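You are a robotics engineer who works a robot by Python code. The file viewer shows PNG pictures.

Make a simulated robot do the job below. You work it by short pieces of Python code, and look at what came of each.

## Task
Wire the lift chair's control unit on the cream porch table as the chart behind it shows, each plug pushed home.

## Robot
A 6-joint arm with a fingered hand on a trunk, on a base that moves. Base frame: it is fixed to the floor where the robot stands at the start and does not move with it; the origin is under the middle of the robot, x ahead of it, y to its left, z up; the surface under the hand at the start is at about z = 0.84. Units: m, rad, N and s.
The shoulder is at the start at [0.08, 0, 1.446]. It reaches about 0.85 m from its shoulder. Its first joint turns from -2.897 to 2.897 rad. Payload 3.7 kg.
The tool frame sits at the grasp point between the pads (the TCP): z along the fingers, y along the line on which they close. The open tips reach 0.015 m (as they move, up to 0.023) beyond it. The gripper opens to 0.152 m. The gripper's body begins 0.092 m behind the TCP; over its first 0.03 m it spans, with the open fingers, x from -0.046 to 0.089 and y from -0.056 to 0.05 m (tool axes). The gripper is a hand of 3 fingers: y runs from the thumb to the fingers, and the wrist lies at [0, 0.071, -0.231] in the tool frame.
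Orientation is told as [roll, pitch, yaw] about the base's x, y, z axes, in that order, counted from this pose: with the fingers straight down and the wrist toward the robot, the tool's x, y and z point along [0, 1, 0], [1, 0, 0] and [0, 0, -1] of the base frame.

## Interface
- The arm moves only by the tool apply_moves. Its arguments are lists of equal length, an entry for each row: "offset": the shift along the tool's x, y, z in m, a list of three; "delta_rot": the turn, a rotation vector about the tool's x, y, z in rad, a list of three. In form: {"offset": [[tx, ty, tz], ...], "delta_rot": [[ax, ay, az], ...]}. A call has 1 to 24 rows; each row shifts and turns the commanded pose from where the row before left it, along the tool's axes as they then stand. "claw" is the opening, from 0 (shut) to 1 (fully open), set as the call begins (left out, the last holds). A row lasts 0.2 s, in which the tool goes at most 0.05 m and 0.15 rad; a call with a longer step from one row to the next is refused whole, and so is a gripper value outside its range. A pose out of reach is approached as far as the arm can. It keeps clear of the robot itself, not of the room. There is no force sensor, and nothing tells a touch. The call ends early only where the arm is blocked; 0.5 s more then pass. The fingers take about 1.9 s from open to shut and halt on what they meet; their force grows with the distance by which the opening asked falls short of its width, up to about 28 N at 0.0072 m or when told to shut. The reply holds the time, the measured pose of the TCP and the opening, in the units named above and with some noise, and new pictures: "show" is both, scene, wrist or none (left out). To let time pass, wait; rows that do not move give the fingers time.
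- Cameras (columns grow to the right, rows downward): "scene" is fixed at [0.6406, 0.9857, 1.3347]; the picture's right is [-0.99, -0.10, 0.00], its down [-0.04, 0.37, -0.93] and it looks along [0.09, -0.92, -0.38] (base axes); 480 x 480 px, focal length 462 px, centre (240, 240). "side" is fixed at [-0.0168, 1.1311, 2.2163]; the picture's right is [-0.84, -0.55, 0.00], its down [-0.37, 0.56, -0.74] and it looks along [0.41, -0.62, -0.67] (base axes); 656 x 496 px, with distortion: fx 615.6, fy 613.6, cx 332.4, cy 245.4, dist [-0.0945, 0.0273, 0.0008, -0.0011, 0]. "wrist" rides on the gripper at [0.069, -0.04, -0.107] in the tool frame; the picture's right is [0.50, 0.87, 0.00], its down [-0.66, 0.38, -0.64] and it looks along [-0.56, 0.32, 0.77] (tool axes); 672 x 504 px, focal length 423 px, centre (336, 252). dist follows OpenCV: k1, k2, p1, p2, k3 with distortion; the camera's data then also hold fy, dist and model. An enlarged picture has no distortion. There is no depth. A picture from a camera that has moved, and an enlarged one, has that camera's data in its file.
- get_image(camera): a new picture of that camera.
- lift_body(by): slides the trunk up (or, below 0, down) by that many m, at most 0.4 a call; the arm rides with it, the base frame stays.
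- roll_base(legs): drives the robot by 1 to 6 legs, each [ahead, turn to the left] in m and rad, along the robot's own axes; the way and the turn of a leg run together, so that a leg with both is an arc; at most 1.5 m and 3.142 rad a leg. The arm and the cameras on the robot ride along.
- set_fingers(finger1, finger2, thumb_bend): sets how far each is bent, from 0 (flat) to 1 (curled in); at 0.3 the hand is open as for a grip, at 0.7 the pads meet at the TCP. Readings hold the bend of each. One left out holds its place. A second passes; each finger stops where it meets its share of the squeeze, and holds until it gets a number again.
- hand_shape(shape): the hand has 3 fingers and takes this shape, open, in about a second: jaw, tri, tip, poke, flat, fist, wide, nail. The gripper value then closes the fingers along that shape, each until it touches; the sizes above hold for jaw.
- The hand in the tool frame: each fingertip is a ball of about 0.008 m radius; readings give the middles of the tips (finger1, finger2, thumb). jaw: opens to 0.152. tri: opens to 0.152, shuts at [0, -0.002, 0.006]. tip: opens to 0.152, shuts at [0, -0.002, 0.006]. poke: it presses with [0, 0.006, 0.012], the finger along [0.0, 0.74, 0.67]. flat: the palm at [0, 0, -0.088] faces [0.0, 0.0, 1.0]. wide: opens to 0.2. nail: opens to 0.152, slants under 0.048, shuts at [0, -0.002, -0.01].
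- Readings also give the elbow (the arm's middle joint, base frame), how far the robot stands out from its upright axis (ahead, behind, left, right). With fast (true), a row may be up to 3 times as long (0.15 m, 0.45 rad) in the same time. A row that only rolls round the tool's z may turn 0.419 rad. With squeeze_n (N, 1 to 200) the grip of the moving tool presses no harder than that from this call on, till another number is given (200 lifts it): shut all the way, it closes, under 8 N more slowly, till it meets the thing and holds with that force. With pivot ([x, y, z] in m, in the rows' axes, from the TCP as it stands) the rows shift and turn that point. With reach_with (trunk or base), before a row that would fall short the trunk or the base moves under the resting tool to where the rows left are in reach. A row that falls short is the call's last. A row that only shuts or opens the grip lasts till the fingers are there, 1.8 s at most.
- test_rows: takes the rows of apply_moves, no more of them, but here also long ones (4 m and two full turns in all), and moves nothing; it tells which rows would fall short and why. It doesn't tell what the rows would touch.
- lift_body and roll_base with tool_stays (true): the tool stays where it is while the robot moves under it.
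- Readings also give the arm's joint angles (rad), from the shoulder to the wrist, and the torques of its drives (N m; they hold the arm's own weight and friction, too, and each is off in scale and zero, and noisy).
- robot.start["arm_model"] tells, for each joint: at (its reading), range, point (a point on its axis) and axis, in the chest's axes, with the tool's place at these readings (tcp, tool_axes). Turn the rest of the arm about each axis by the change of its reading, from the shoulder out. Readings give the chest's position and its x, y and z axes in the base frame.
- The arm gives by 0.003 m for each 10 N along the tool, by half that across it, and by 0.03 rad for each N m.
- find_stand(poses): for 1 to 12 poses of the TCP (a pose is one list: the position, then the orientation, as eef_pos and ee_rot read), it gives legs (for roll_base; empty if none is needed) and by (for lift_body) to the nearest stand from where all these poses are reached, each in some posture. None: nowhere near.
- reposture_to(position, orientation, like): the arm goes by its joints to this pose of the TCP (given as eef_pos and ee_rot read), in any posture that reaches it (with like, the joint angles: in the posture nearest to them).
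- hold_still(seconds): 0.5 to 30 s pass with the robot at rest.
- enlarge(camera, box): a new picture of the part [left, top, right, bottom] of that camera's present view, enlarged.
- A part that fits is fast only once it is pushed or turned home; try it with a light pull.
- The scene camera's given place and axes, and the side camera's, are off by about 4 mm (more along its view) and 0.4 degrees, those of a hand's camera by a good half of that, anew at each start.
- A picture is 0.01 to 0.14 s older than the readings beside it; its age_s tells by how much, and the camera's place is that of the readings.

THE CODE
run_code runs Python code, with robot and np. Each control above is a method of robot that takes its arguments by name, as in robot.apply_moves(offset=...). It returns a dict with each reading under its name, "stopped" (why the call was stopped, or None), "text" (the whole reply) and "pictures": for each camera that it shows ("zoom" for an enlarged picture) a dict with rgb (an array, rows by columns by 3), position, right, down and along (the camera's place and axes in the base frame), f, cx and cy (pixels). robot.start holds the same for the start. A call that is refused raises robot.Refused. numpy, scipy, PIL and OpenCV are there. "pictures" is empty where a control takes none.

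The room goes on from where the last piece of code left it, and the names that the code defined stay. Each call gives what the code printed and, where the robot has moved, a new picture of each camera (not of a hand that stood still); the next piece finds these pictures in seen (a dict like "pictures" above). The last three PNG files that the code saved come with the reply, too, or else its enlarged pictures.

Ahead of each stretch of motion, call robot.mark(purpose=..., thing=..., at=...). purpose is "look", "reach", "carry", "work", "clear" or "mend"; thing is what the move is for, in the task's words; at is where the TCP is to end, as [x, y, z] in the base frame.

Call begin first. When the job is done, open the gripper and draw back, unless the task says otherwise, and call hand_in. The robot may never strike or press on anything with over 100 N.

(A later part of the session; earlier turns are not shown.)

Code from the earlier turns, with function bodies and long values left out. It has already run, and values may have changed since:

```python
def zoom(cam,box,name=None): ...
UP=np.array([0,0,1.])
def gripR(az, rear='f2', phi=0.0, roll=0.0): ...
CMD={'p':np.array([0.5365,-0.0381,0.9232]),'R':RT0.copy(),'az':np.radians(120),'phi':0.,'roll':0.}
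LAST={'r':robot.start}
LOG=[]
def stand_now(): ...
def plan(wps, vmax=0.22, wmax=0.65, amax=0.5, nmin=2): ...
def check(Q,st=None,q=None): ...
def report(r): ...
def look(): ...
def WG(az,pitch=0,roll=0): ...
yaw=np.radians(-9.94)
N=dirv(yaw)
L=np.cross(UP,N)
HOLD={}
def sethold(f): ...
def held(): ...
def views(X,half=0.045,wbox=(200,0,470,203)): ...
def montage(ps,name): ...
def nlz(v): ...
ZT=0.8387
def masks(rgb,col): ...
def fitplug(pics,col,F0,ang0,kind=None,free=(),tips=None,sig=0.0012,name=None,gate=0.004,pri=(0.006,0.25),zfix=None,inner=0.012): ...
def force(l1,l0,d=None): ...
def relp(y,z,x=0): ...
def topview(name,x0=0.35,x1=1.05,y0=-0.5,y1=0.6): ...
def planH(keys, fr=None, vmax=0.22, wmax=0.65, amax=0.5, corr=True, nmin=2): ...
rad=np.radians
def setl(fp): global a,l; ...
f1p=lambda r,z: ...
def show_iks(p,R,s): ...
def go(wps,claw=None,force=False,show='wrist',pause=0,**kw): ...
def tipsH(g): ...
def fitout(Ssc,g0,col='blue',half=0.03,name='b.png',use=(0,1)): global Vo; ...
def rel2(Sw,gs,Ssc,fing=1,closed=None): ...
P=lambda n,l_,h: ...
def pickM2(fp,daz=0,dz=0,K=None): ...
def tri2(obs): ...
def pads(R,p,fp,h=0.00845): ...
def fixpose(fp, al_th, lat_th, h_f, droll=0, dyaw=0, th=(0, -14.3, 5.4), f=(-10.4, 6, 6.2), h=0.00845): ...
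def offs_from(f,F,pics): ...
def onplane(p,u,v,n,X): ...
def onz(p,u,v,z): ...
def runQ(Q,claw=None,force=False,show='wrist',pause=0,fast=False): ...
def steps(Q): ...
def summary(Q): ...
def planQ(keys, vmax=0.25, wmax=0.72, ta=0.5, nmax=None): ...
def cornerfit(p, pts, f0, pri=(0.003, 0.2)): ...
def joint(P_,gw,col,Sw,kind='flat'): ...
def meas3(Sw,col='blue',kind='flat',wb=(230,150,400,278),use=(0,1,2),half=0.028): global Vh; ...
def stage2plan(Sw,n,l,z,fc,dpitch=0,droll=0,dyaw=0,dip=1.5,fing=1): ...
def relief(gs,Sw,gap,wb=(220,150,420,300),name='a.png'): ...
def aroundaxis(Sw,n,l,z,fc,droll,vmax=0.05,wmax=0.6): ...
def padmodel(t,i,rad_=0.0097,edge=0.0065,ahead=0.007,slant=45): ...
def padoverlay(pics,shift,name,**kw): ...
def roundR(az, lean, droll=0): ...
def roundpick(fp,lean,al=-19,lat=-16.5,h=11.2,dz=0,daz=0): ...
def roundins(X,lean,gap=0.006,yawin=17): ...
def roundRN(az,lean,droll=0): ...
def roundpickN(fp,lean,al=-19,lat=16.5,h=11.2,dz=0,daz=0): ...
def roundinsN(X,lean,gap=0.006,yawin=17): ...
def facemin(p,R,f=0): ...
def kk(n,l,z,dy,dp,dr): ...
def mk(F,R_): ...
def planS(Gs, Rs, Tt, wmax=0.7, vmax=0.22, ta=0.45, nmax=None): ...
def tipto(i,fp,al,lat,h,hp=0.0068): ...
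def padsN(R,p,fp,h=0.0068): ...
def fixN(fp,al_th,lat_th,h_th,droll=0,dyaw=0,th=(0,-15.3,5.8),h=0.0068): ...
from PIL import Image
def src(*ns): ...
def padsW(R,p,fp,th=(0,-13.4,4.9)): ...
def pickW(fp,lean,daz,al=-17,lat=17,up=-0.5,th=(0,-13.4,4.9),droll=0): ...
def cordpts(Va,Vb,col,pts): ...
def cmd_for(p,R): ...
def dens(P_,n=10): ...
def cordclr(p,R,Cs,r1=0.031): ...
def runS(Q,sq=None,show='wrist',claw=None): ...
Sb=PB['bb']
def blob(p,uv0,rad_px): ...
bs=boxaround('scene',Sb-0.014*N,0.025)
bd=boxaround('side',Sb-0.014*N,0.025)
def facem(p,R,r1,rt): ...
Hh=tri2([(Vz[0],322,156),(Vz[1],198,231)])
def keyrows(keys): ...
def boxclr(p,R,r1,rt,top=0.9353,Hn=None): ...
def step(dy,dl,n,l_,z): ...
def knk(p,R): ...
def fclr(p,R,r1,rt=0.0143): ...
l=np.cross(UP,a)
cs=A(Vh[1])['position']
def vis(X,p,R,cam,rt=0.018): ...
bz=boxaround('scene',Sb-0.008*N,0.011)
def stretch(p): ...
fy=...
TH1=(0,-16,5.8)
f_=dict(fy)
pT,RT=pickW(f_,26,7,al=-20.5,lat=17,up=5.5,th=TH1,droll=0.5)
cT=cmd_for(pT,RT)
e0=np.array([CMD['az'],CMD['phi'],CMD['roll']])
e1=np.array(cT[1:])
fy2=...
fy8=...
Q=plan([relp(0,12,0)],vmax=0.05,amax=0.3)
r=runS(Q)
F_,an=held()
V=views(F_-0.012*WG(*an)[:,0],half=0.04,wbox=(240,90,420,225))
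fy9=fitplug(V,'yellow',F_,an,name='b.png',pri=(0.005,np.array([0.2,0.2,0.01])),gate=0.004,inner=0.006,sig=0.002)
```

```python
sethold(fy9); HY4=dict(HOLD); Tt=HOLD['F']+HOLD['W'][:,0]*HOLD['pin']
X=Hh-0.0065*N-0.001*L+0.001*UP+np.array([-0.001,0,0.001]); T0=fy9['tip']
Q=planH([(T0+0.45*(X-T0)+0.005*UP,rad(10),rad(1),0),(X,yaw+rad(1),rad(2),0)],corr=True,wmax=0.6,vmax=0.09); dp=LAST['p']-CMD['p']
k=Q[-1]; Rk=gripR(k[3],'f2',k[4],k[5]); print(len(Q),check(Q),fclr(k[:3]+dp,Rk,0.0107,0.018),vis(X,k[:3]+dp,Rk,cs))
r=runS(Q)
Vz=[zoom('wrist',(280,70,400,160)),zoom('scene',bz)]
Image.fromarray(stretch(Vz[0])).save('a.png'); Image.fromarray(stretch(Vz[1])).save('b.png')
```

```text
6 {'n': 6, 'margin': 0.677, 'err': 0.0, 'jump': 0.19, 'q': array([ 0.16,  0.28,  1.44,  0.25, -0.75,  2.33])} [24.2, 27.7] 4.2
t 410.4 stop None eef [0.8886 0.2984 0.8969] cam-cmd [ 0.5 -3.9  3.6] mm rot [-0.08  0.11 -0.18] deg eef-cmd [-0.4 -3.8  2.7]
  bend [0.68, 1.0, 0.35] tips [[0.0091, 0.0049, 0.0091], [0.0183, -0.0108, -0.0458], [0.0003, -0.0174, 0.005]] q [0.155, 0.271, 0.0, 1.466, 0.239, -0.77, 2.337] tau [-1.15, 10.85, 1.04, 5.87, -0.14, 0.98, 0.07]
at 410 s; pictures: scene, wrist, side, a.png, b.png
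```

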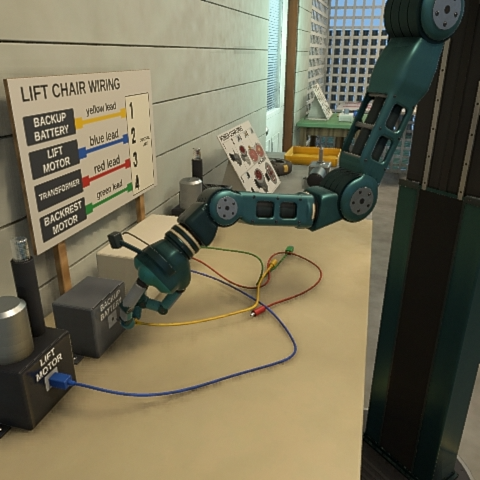

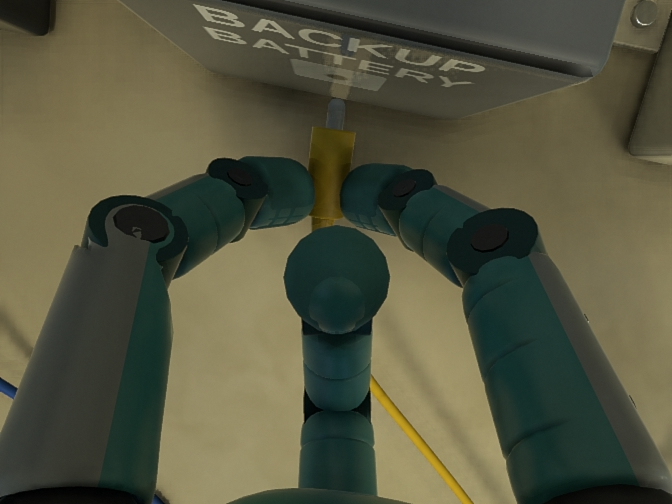

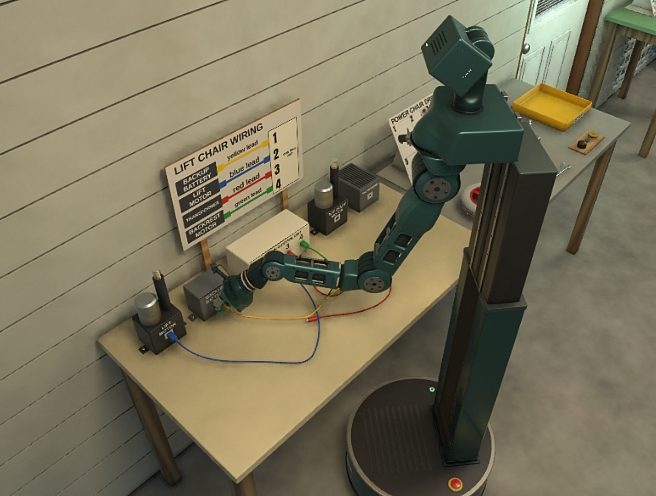

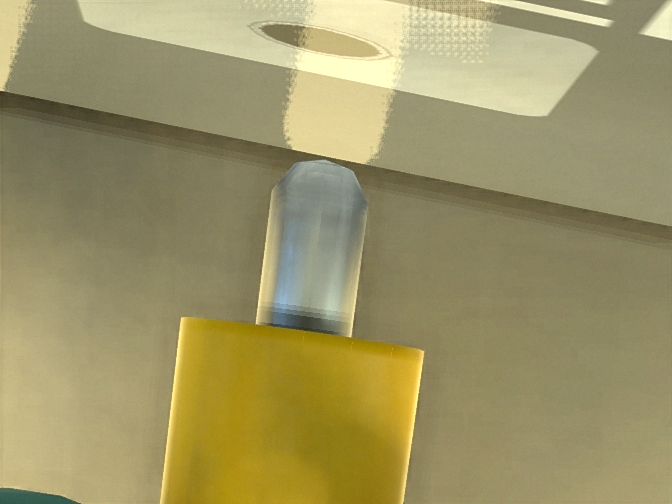

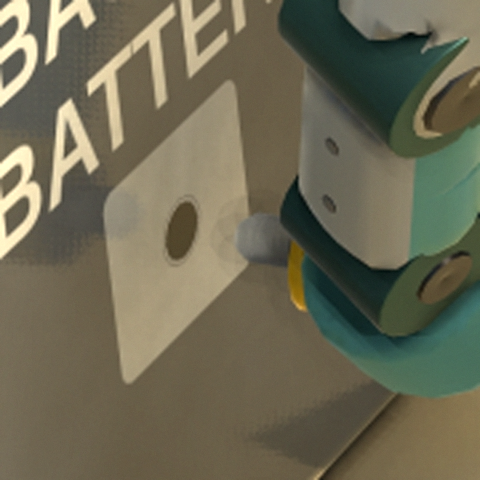

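```python
Hh=tri2([(Vz[0],320,40),(Vz[1],182,231)]); Tp=tri2([(Vz[0],323,163),(Vz[1],242,237)]); print(Hh,nlz(Hh-Sb),'tip-hole',nlz(Tp-Hh).round(2))
Vh=[zoom('wrist',(240,60,440,240)),zoom('scene',bs),zoom('side',bd)]
F_,an=held(); g=fitplug(Vh,'yellow',F_,an+[rad(3),0,0],name='b.png',pri=(0.003,np.array([0.1,0.1,0.01])),gate=0.003,inner=0.006,sig=0.002); tipsH(g); print('fit tip-hole',nlz(g['tip']-Hh).round(1))
```

```text
[0.9356 0.2989 0.889 ] [-1.9199  1.3326  1.0772] tip-hole [-6.39 -1.46 -0.5 ]
fit F [0.9193 0.2993 0.8892] az,pitch,roll [-6.3  2.7 -0.2] offs [[-0.0, -0.0], [1.6, -0.7], [0.7, 0.2]] {} n [148, 95, 192] ok True
f1 [-19.2 -12.1   4.3] over table 53.9
th [-20.8  11.8   8.9] over table 58.3
fit tip-hole [-6.8 -1.8  0.6]
at 410 s; pictures: b.png
```

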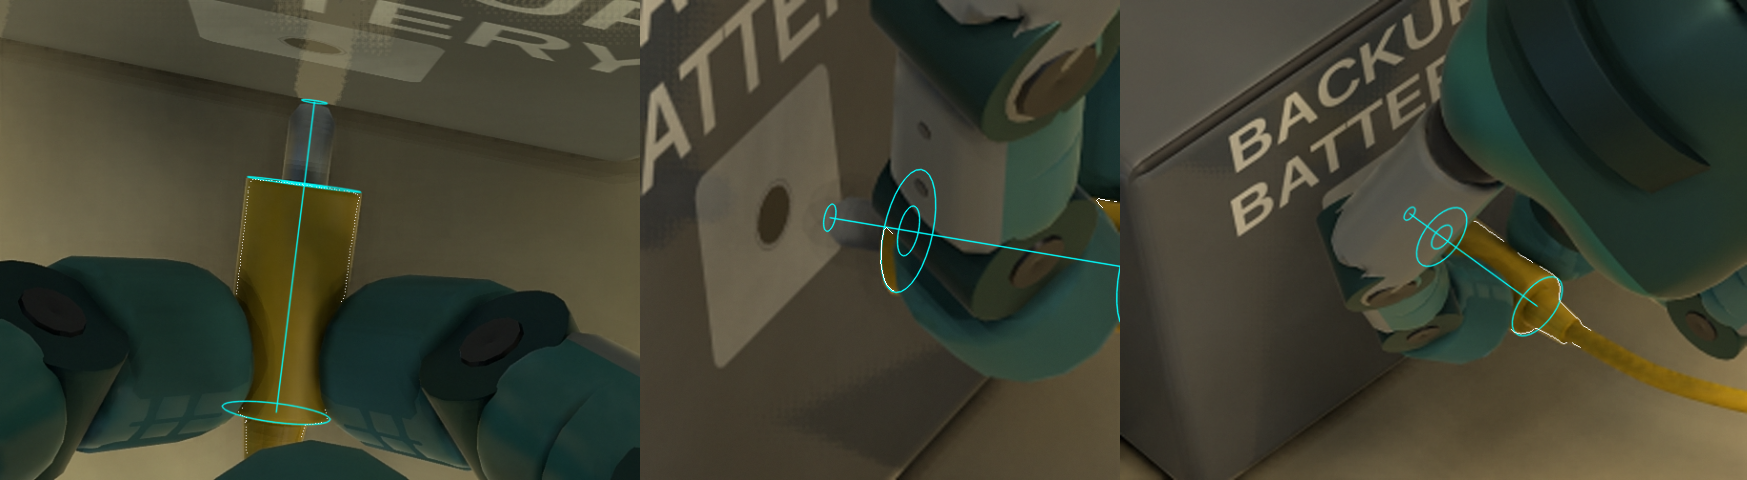

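```python
an=np.array([g['ang'][0],rad(1.8),0]); g1=dict(g); g1['W']=WG(*an); g1['F']=Tp-0.0094*g1['W'][:,0]; g1['ang']=an; g1['tip']=Tp; sethold(g1)
aim=Hh+0.0002*UP
Q=keyrows([(aim-0.005*N-0.0005*L,an[0]-rad(1.5),rad(1)),(aim-0.0025*N,yaw+rad(0.7),rad(0.3)),(aim+0.0005*N,yaw+rad(0.5),0),(aim+0.0035*N,yaw,0),(aim+0.0065*N,yaw,0),(aim+0.0085*N,yaw,0)])
dp=LAST['p']-CMD['p']; k=Q[-1]; print(check(Q),fclr(k[:3]+dp,gripR(k[3],'f2',k[4],k[5]),0.008,0.018))
robot.mark(purpose='work',thing='yellow lead plug into the backup battery socket',at=[float(x) for x in Q[-1][:3]])
REF=LOG[-1]; r=runS(Q); force(LOG[-1],REF)
Vh=[zoom('wrist',(240,60,440,240)),zoom('scene',bs),zoom('side',bd)]; montage([dict(rgb=stretch(p)) for p in Vh],'a.png')
an0=np.array([yaw,0,0]); g=fitplug(Vh,'yellow',Hh-0.005*N,an0,name='b.png',pri=(0.003,np.array([0.1,0.1,0.01])),gate=0.003,inner=0.006,sig=0.002); tipsH(g); print('F-hole',nlz(g['F']-Hh).round(1),'tip',nlz(g['tip']-Hh).round(1))
```

```text
{'n': 6, 'margin': 0.569, 'err': 0.0, 'jump': 0.05, 'q': array([ 0.16,  0.35,  1.36,  0.19, -0.75,  2.42])} [11.0, 11.0]
t 412.1 stop None eef [0.9039 0.2981 0.8968] cam-cmd [ 0.5 -4.4  2. ] mm rot [-0.    0.21 -0.05] deg eef-cmd [-0.4 -5.5  0.7]
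  bend [0.71, 1.0, 0.68] tips [[0.0037, 0.0019, 0.0054], [0.0183, -0.0108, -0.0458], [0.0001, -0.0134, 0.005]] q [0.159, 0.333, 0.0, 1.389, 0.185, -0.768, 2.426] tau [-0.61, 11.77, 1.35, 6.17, -0.13, 0.83, -0.07]
dtau [ 0.54  0.92  0.3   0.01 -0.15 -0.14] per N along n [ 0.335  0.388  0.148 -0.135  0.159 -0.078] F(n,l,z) [-1.3 -1.3  1.9] n only 0.3
fit F [0.932  0.3008 0.8892] az,pitch,roll [-1.5 -2.4  0. ] offs [[-0.0, 0.0], [0.0, 0.0], [0.0, 0.0]] {} n [23, 0, 0] ok False
f1 [-23.   -6.1   4.3] over table 55.7
th [-18.9   9.    6.3] over table 57.6
F-hole [-3.9  1.3  0.2] tip [ 5.4  2.6 -0.2]
at 412 s; pictures: scene, wrist, side, a.png, b.png
```

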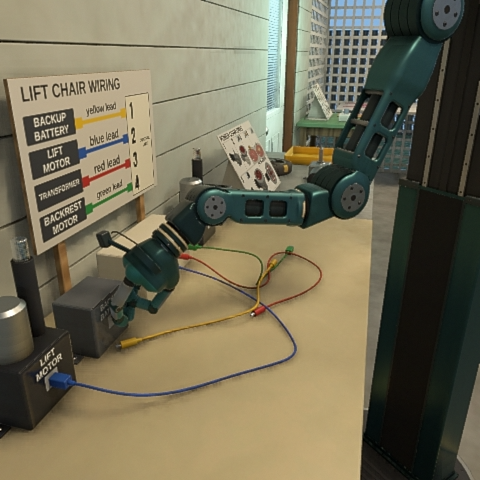

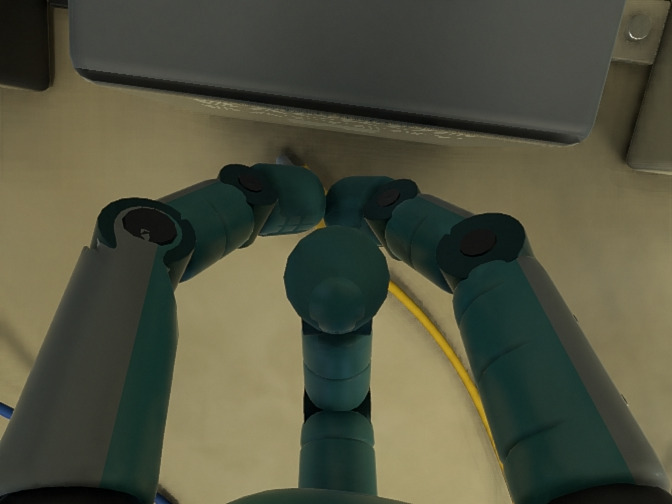

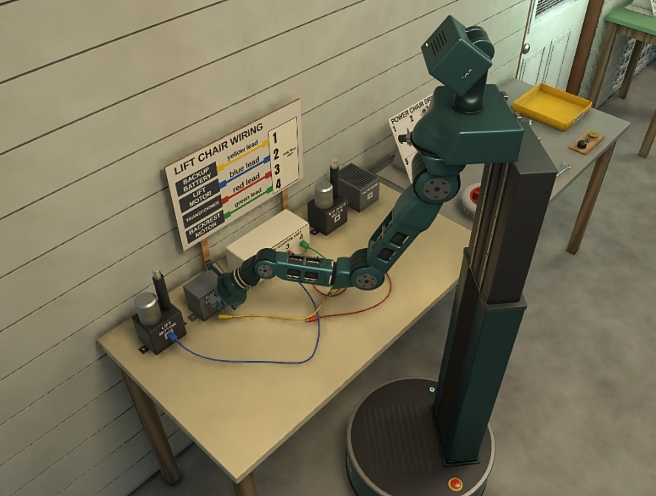

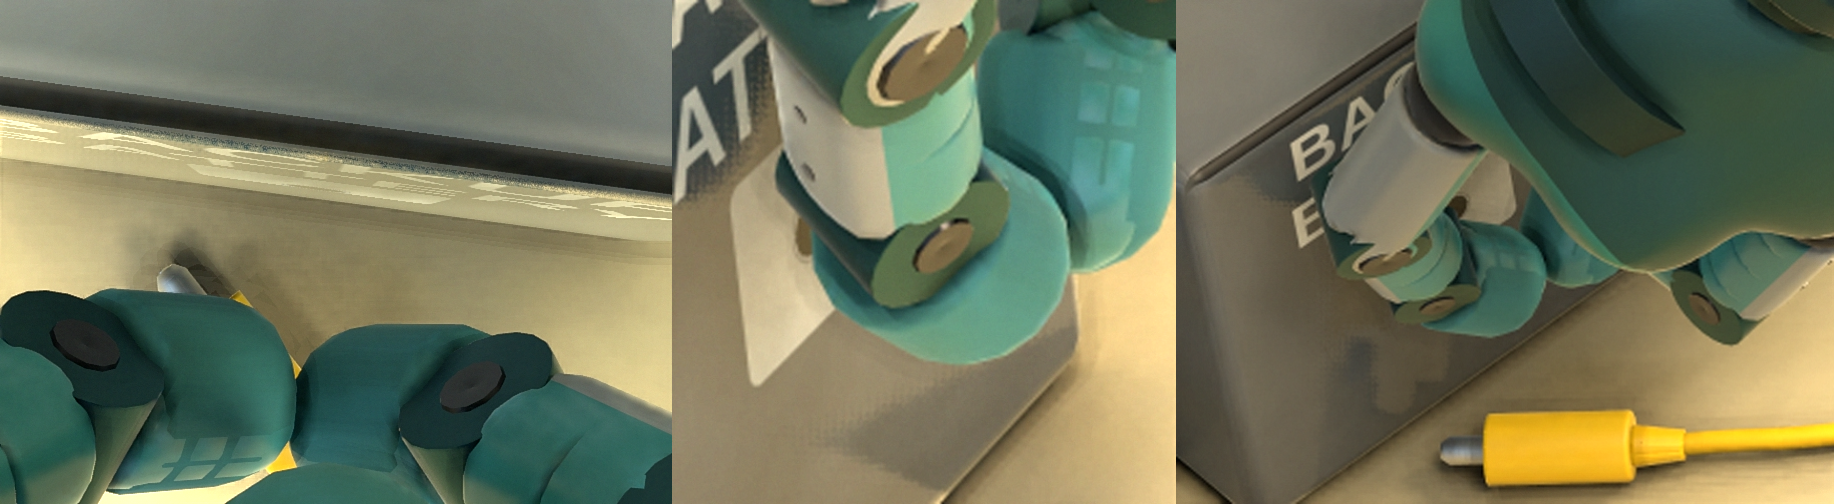

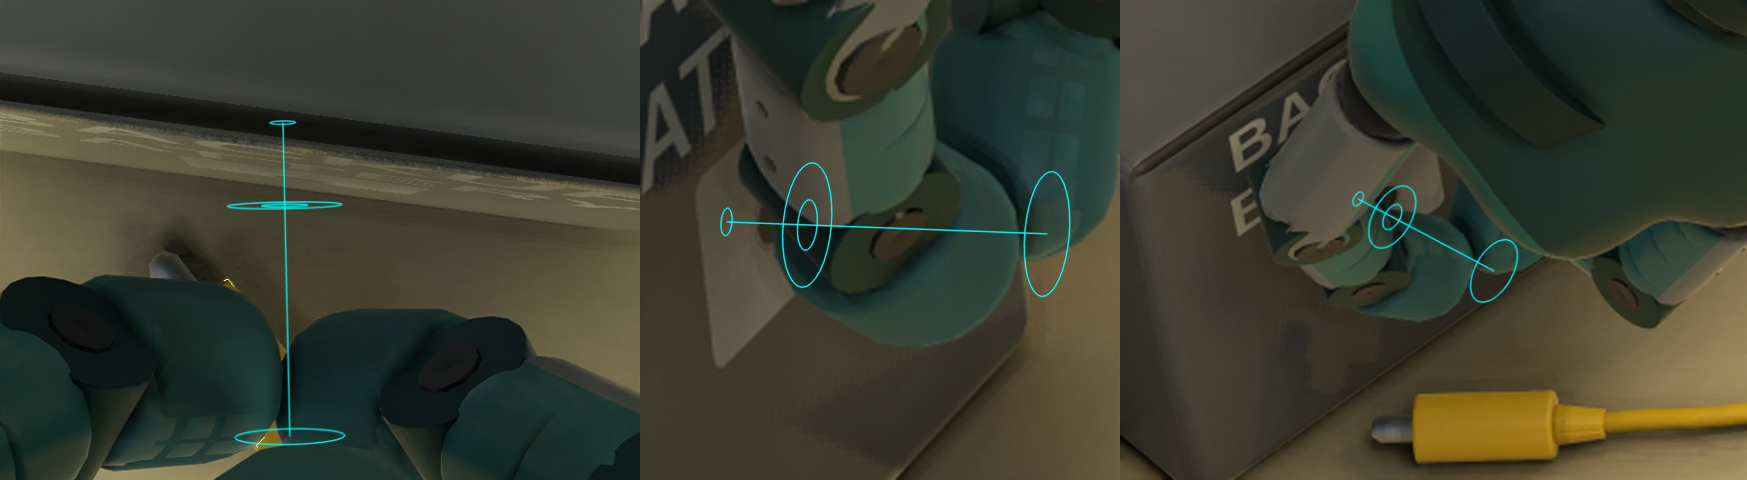

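```python
topview('a.png',0.5,1.0,-0.3,0.55)
p1=zoom('scene',(40,225,340,450),'b.png')
p2=zoom('side',(150,230,400,400),'c.png')
X0=onz(Vh[2],(1485-1176)*502/504,450*502/504,ZT+0.0068); X1=onz(Vh[2],(1686-1176)*502/504,442*502/504,ZT+0.0068); d=X0-X1
V=views(X0-0.015*d/np.linalg.norm(d),half=0.04,wbox=(230,120,430,270))
fy=fitplug(V[1:],'yellow',X0,[np.arctan2(d[1],d[0]),0,0],pri=(0.004,np.array([0.1,0.05,0.01])),gate=0.004,inner=0.006,sig=0.002); print(nlz(fy['F']-Sb).round(1))
```

```text
fit F [0.9196 0.3156 0.8457] az,pitch,roll [34.7 -0.4  0. ] offs [[-0.0, -0.0], [-0.1, 0.4]] {} n [131, 164] ok True
[-20.6  15.  -42.2]
at 412 s; pictures: a.png, b.png, c.png
```

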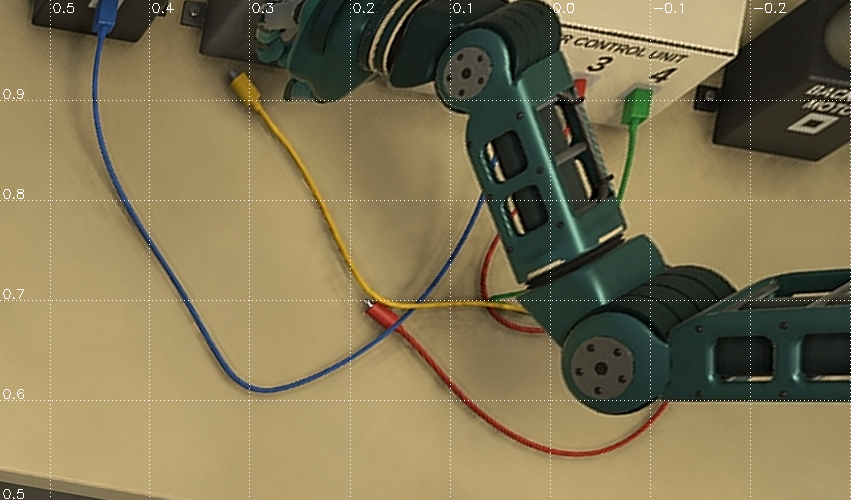

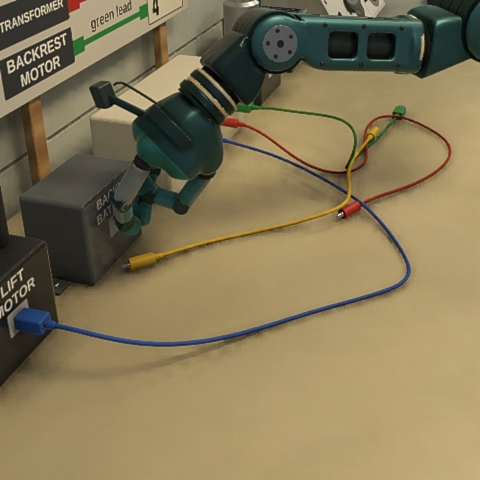

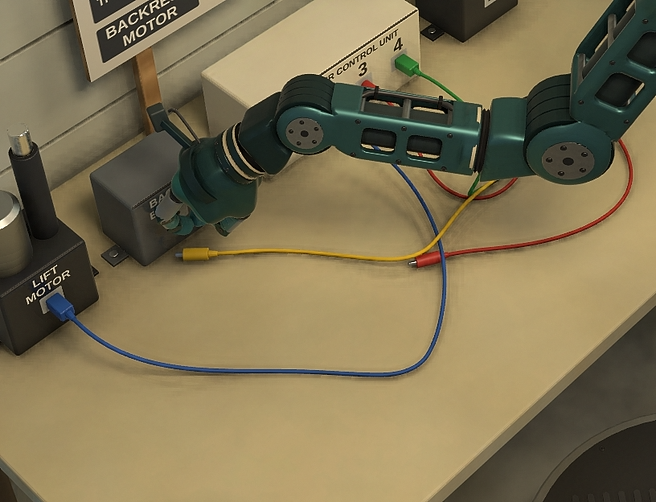

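```python
Vb=views(np.array([0.85,0.44,0.86]),half=0.10); montage(Vb[1:],'a.png')
def cord3(Va,Vb_,col,n=14):
    m,_=masks(Va['rgb'],col); cols=np.nonzero(m.any(0))[0]; pts=[]
    for u_ in np.linspace(cols.min()+5,cols.max()-5,n).astype(int):
        v_=np.nonzero(m[:,u_])[0]
        if len(v_): pts.append((u_+.5,np.median(v_)+.5))
    return cordpts(Va,Vb_,col,pts)
Bp=cord3(Vb[1],Vb[2],'blue'); print(np.c_[Bp[:,:2],(Bp[:,2]-ZT)*1000].round(3))
st=stand_now()
for az in (55,65,75):
  for pi in (-12,-22):
    f_=dict(F=np.array([0.885,0.50,ZT+0.0068]),ang=np.array([rad(az),rad(pi),0])); p,R=pickW(f_,27,8,al=-20,lat=16.5,up=2.5); print(az,pi,show_iks(p,R,st),fclr(p,R,0.027))
f_=dict(fy); f_['ang']=np.array([fy['ang'][0],0,0]); f_['W']=WG(*f_['ang'])
for lean in (26,31):
  for daz in (-2,2,6):
    p,R=pickW(f_,lean,daz,al=-19.5,lat=16.5,up=5.5); print(lean,daz,fclr(p,R,0.026),(f_['W'].T@(p+R@f1p(10,6.2)-f_['F'])*1000).round(1))
```

```text
[[ 0.933  0.471 50.186]
 [ 0.916  0.475 50.387]
 [ 0.901  0.477 49.451]
 [ 0.887  0.477 45.96 ]
 [ 0.874  0.474 41.201]
 [ 0.861  0.47  36.068]
 [ 0.849  0.464 30.842]
 [ 0.836  0.458 25.374]
 [ 0.824  0.45  21.251]
 [ 0.811  0.442 16.778]
 [ 0.798  0.433 12.922]
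 [ 0.785  0.424 10.53 ]
 [ 0.772  0.412  6.293]
 [ 0.758  0.402  5.316]]
55 -12 [] [42.4, 99.2]
55 -22 [] [38.0, 98.6]
65 -12 [] [38.7, 97.4]
65 -22 [] [36.0, 97.1]
75 -12 [] [36.1, 95.0]
75 -22 [] [35.2, 94.9]
26 -2 [-1.3, 34.1] [-22.5  -3.6   4.2]
26 2 [-3.5, 34.3] [-21.1  -3.8   4.2]
26 6 [-5.6, 34.5] [-19.7  -3.8   4.2]
31 -2 [0.4, 34.1] [-22.3  -3.7   4.5]
31 2 [-2.0, 34.3] [-20.9  -3.8   4.5]
31 6 [-4.1, 34.5] [-19.5  -3.9   4.5]
at 412 s; pictures: a.png
```

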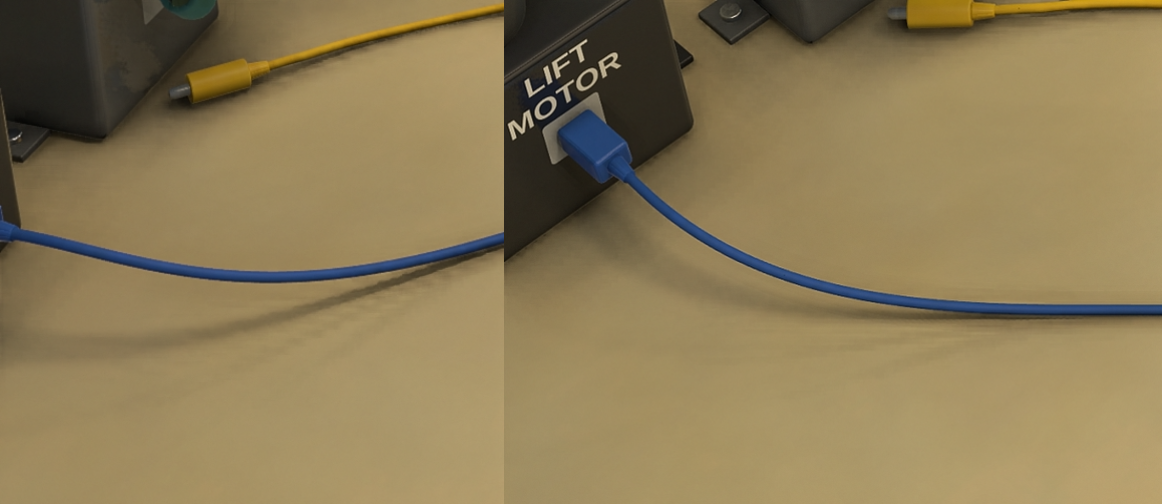

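```python
TH1=(0,-13.6,5.0); f_['F']=fy['F'].copy(); f_['F'][2]=ZT+0.0068
pT,RT=pickW(f_,28,1,al=-20,lat=17,up=5.5,th=TH1,droll=-0.5); print(fclr(pT,RT,0.026)); padsW(RT,pT,f_,th=TH1)
robot.mark(purpose='mend',thing='yellow lead plug that sprang out of the pinch',at=[float(x) for x in pT])
LAST['p']=CMD['p']+np.array([0.0006,-0.0026,0.0033]); cT=cmd_for(pT,RT); e0=np.array([CMD['az'],CMD['phi'],CMD['roll']]); e1=np.array(cT[1:])
Q=plan([(CMD['p']-0.014*N+0.008*L-0.008*UP,)+tuple(e0+0.45*(e1-e0)),(cT[0]+0.019*UP-0.006*N,)+tuple(e1)],vmax=0.08,wmax=0.6); dp=LAST['p']-CMD['p']; print(check(Q),[fclr(k[:3]+dp,gripR(k[3],'f2',k[4],k[5]),0.004) for k in Q])
r=runS(Q); r=robot.set_fingers(finger1=0.612); report(r); look()
V=views(fy['F']-0.012*fy['W'][:,0],half=0.04,wbox=(240,80,420,215))
fy2=fitplug(V,'yellow',fy['F'],fy['ang'],name='b.png',pri=(0.004,np.array([0.1,0.05,0.01])),gate=0.004,inner=0.006,sig=0.002); tipsH(fy2); print(fy2['F'][2]-ZT)
```

```text
[-1.5, 35.0]
th now [-20.   17.    5.5]
th shut [-17.1  20.4   4.6]
f1 r27 [-15.2 -18.3   9.3]
f1 r20 [-18.  -12.2   7.4]
f1 r11 [-21.6  -4.3   4.8]
{'n': 6, 'margin': 0.69, 'err': 0.0, 'jump': 0.19, 'q': array([ 0.33,  0.34,  1.26,  0.87, -1.03,  1.45])} [[17.0, 18.1], [20.9, 26.3], [21.3, 32.0], [20.6, 36.4], [18.9, 39.7], [17.4, 41.0]]
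t 413.9 stop None eef [0.8839 0.305  0.8704] cam-cmd [ 0.2 -4.1  2.5] mm rot [0.22 0.22 0.08] deg eef-cmd [-2.2 -2.4  1.9]
  bend [0.71, 1.0, 0.68] tips [[0.0037, 0.0019, 0.0054], [0.0183, -0.0108, -0.0458], [0.0001, -0.0134, 0.005]] q [0.33, 0.321, 0.0, 1.283, 0.866, -1.047, 1.463] tau [0.31, 10.83, 0.99, 5.95, 0.47, 0.33, -0.01]
t 415.0 stop None eef [0.885  0.3029 0.8702] eef-cmd [-1.1 -4.5  1.7]
  bend [0.61, 1.0, 0.68] tips [[0.0213, 0.0121, 0.0067], [0.0183, -0.0108, -0.0458], [0.0001, -0.0134, 0.005]] q [0.332, 0.321, 0.0, 1.285, 0.866, -1.047, 1.463] tau [-0.16, 11.09, 1.15, 5.85, 0.43, 0.36, 0.0]
cam-cmd [ 0.1 -4.6  2.4] rot [0.2  0.25 0.02]
fit F [0.9186 0.3144 0.8464] az,pitch,roll [35.3  0.3  0. ] offs [[-0.0, -0.0], [0.3, -0.9], [1.6, -0.3]] {} n [144, 173, 225] ok True
f1 [-20.2 -12.6  25.4] over table 33.1
th [-24.1  20.3  22.9] over table 30.5
0.007748948781279741
at 415 s; pictures: scene, wrist, side, b.png
```

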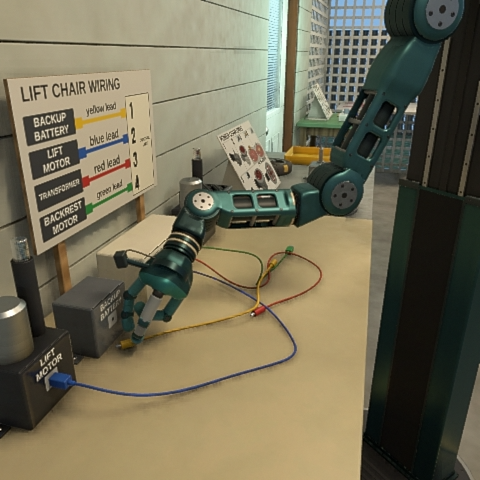

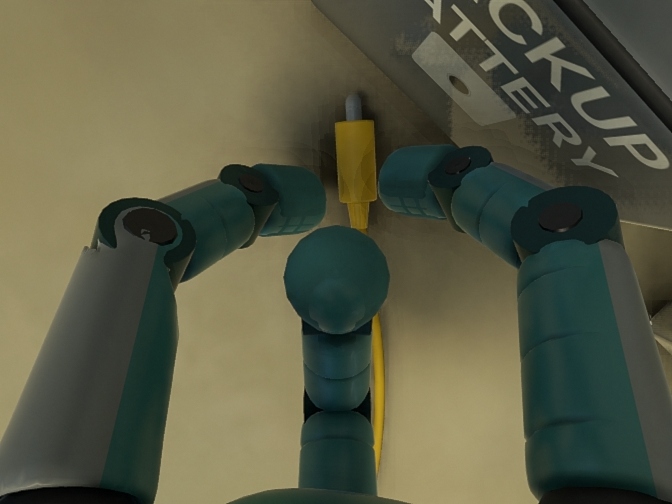

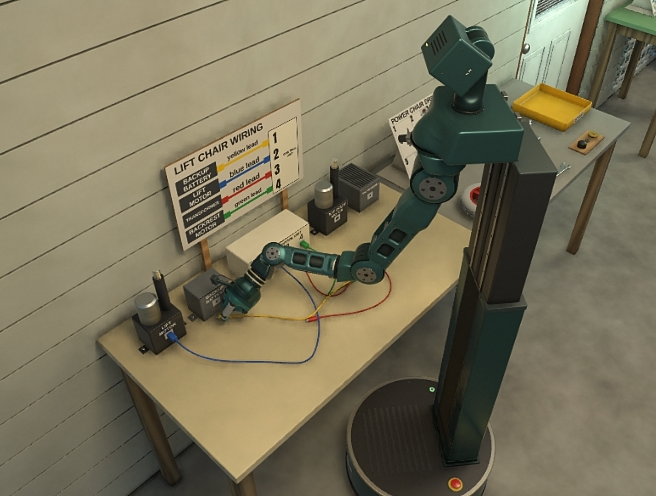

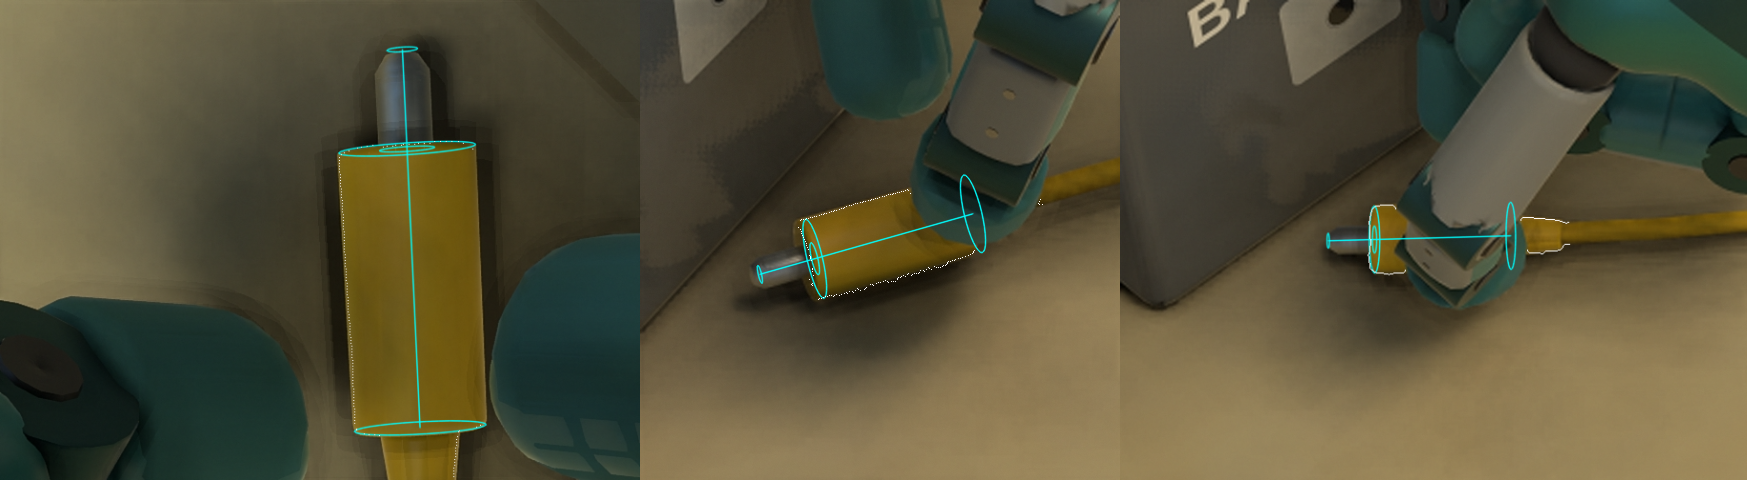

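```python
setl(fy2); r=go([relp(-3.4,-9,3.4),relp(-3.8,-20.6,4.4)],vmax=0.04); force(LOG[-1],LOG[-2]); tipsH(fy2)
r=robot.set_fingers(finger1=0.72); report(r); look(); force(LOG[-1],LOG[-3])
V=views(fy2['F']-0.012*fy2['W'][:,0],half=0.04,wbox=(240,90,420,225))
fy8=fitplug(V,'yellow',fy2['F']+0.004*l,fy2['ang']-[0.15,0,0],name='b.png',pri=(0.005,np.array([0.2,0.2,0.01])),gate=0.004,inner=0.006,sig=0.002); tipsH(fy8); print(fy8['F'][2]-ZT,nlz(fy8['tip']-Hh))
```

```text
t 416.1 stop None eef [0.8905 0.3037 0.8514] cam-cmd [ 0.9 -2.8  3.9] mm rot [0.26 0.06 0.01] deg eef-cmd [-1.4 -3.2  3.5]
  bend [0.61, 1.0, 0.68] tips [[0.0221, 0.013, 0.0062], [0.0183, -0.0108, -0.0458], [-0.0001, -0.013, 0.0043]] q [0.337, 0.349, 0.0, 1.166, 0.911, -0.993, 1.377] tau [-0.41, 9.87, 1.06, 4.53, 0.13, 0.37, -0.06]
dtau [-0.25 -1.22 -1.32 -0.3   0.01 -0.06] per N along n [ 0.342  0.478  0.209 -0.085  0.218 -0.08 ] F(n,l,z) [ 2.4  2.5 -5.4] n only 0.1
f1 [-14.3 -16.6   6.9] over table 14.6
th [-18.7  17.3   4.2] over table 11.8
t 417.3 stop None eef [0.8914 0.3031 0.8525] eef-cmd [-0.5 -3.8  4.6]
  bend [0.66, 1.0, 0.67] tips [[0.0133, 0.0061, 0.0074], [0.0183, -0.0108, -0.0458], [0.0005, -0.0139, 0.0046]] q [0.335, 0.347, 0.0, 1.173, 0.906, -0.99, 1.379] tau [-2.41, 8.13, 0.83, 3.35, 0.4, -0.38, 0.58]
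cam-cmd [ 2.8 -4.1  5.7] rot [ 0.07 -0.49 -0.23]
dtau [-2.25 -2.96 -2.5  -0.03 -0.74  0.58] per N along n [ 0.343  0.476  0.207 -0.086  0.217 -0.08 ] F(n,l,z) [-1.5  2.8 -6.7] n only -4.4
fit F [0.9186 0.317  0.8454] az,pitch,roll [30.8  0.7 -0. ] offs [[-0.0, 0.0], [-0.9, -0.1], [0.1, -0.1]] {} n [172, 241, 227] ok True
f1 [-16.6 -11.8   6.6] over table 13.1
th [-19.2  11.9   7.3] over table 13.8
0.006704921490339744 [-12.811   21.06   -43.4695]
at 417 s; pictures: scene, wrist, side, b.png
```

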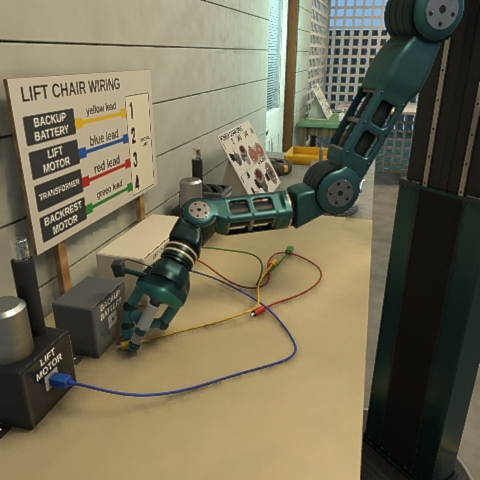

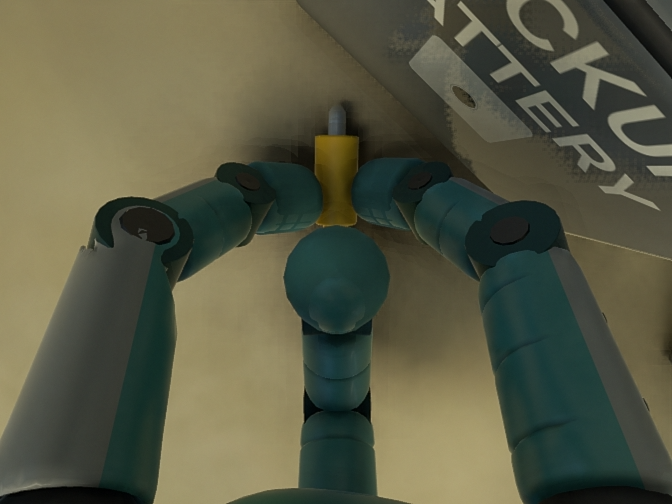

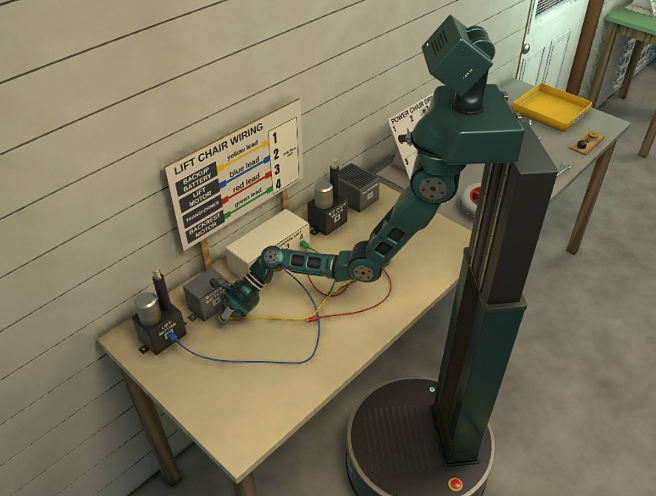

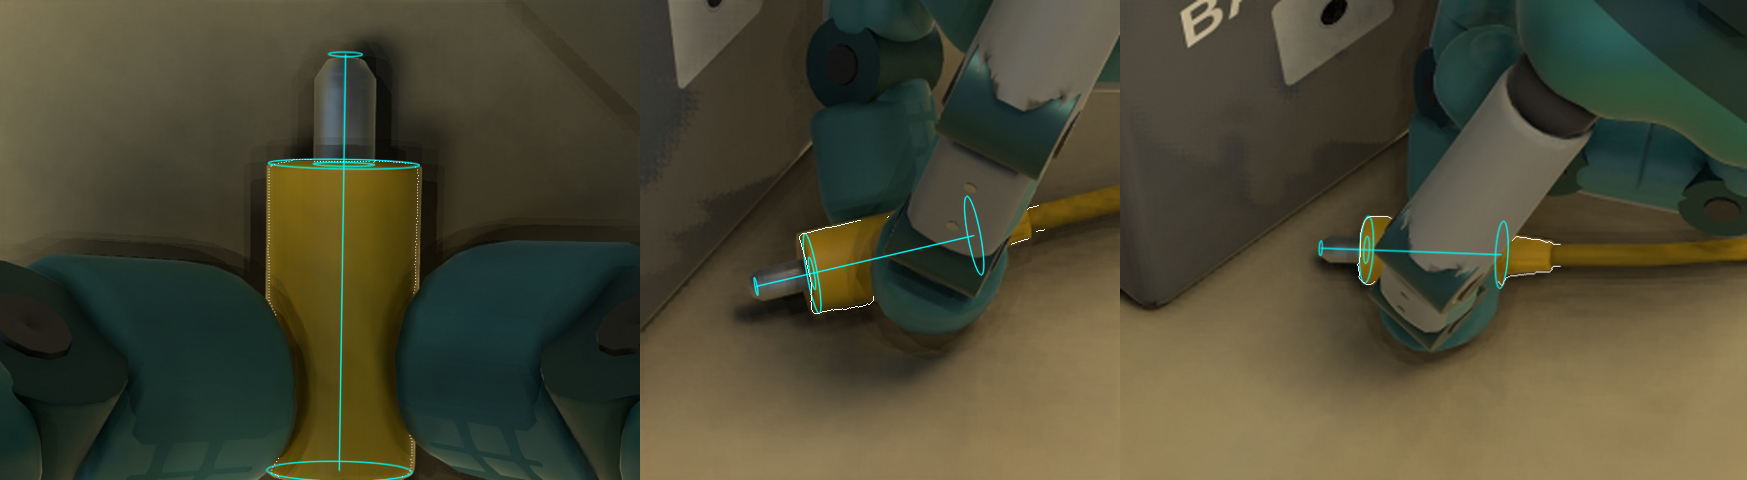

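```python
sethold(fy8); Q=plan([relp(0,10,0)],vmax=0.05,amax=0.3); r=runS(Q)
F_,an=held(); V=views(F_-0.012*WG(*an)[:,0],half=0.04,wbox=(240,90,420,225))
fy9=fitplug(V,'yellow',F_-0.002*UP,an,name='b.png',pri=(0.005,np.array([0.2,0.2,0.01])),gate=0.004,inner=0.006,sig=0.002); tipsH(fy9); print(fy9['F'][2]-ZT)
```

```text
t 418.2 stop None eef [0.8905 0.3037 0.8611] cam-cmd [ 0.9 -3.8  3.8] mm rot [0.15 0.09 0.03] deg eef-cmd [-1.4 -3.2  3.2]
  bend [0.66, 1.0, 0.68] tips [[0.0118, 0.0064, 0.0078], [0.0183, -0.0108, -0.0458], [0.0005, -0.0139, 0.0046]] q [0.335, 0.342, 0.0, 1.215, 0.888, -1.019, 1.417] tau [-0.29, 11.82, 1.06, 5.36, 0.49, 0.38, -0.06]
fit F [0.9162 0.3176 0.8523] az,pitch,roll [31.3 -0.2  0.4] offs [[-0.0, -0.0], [-0.1, 0.3], [0.8, 0.4]] {} n [164, 239, 219] ok True
f1 [-17.6 -11.6   6.4] over table 20.0
th [-19.1  11.8   8.2] over table 21.9
0.013611402419519636
at 418 s; pictures: scene, wrist, side, b.png
```

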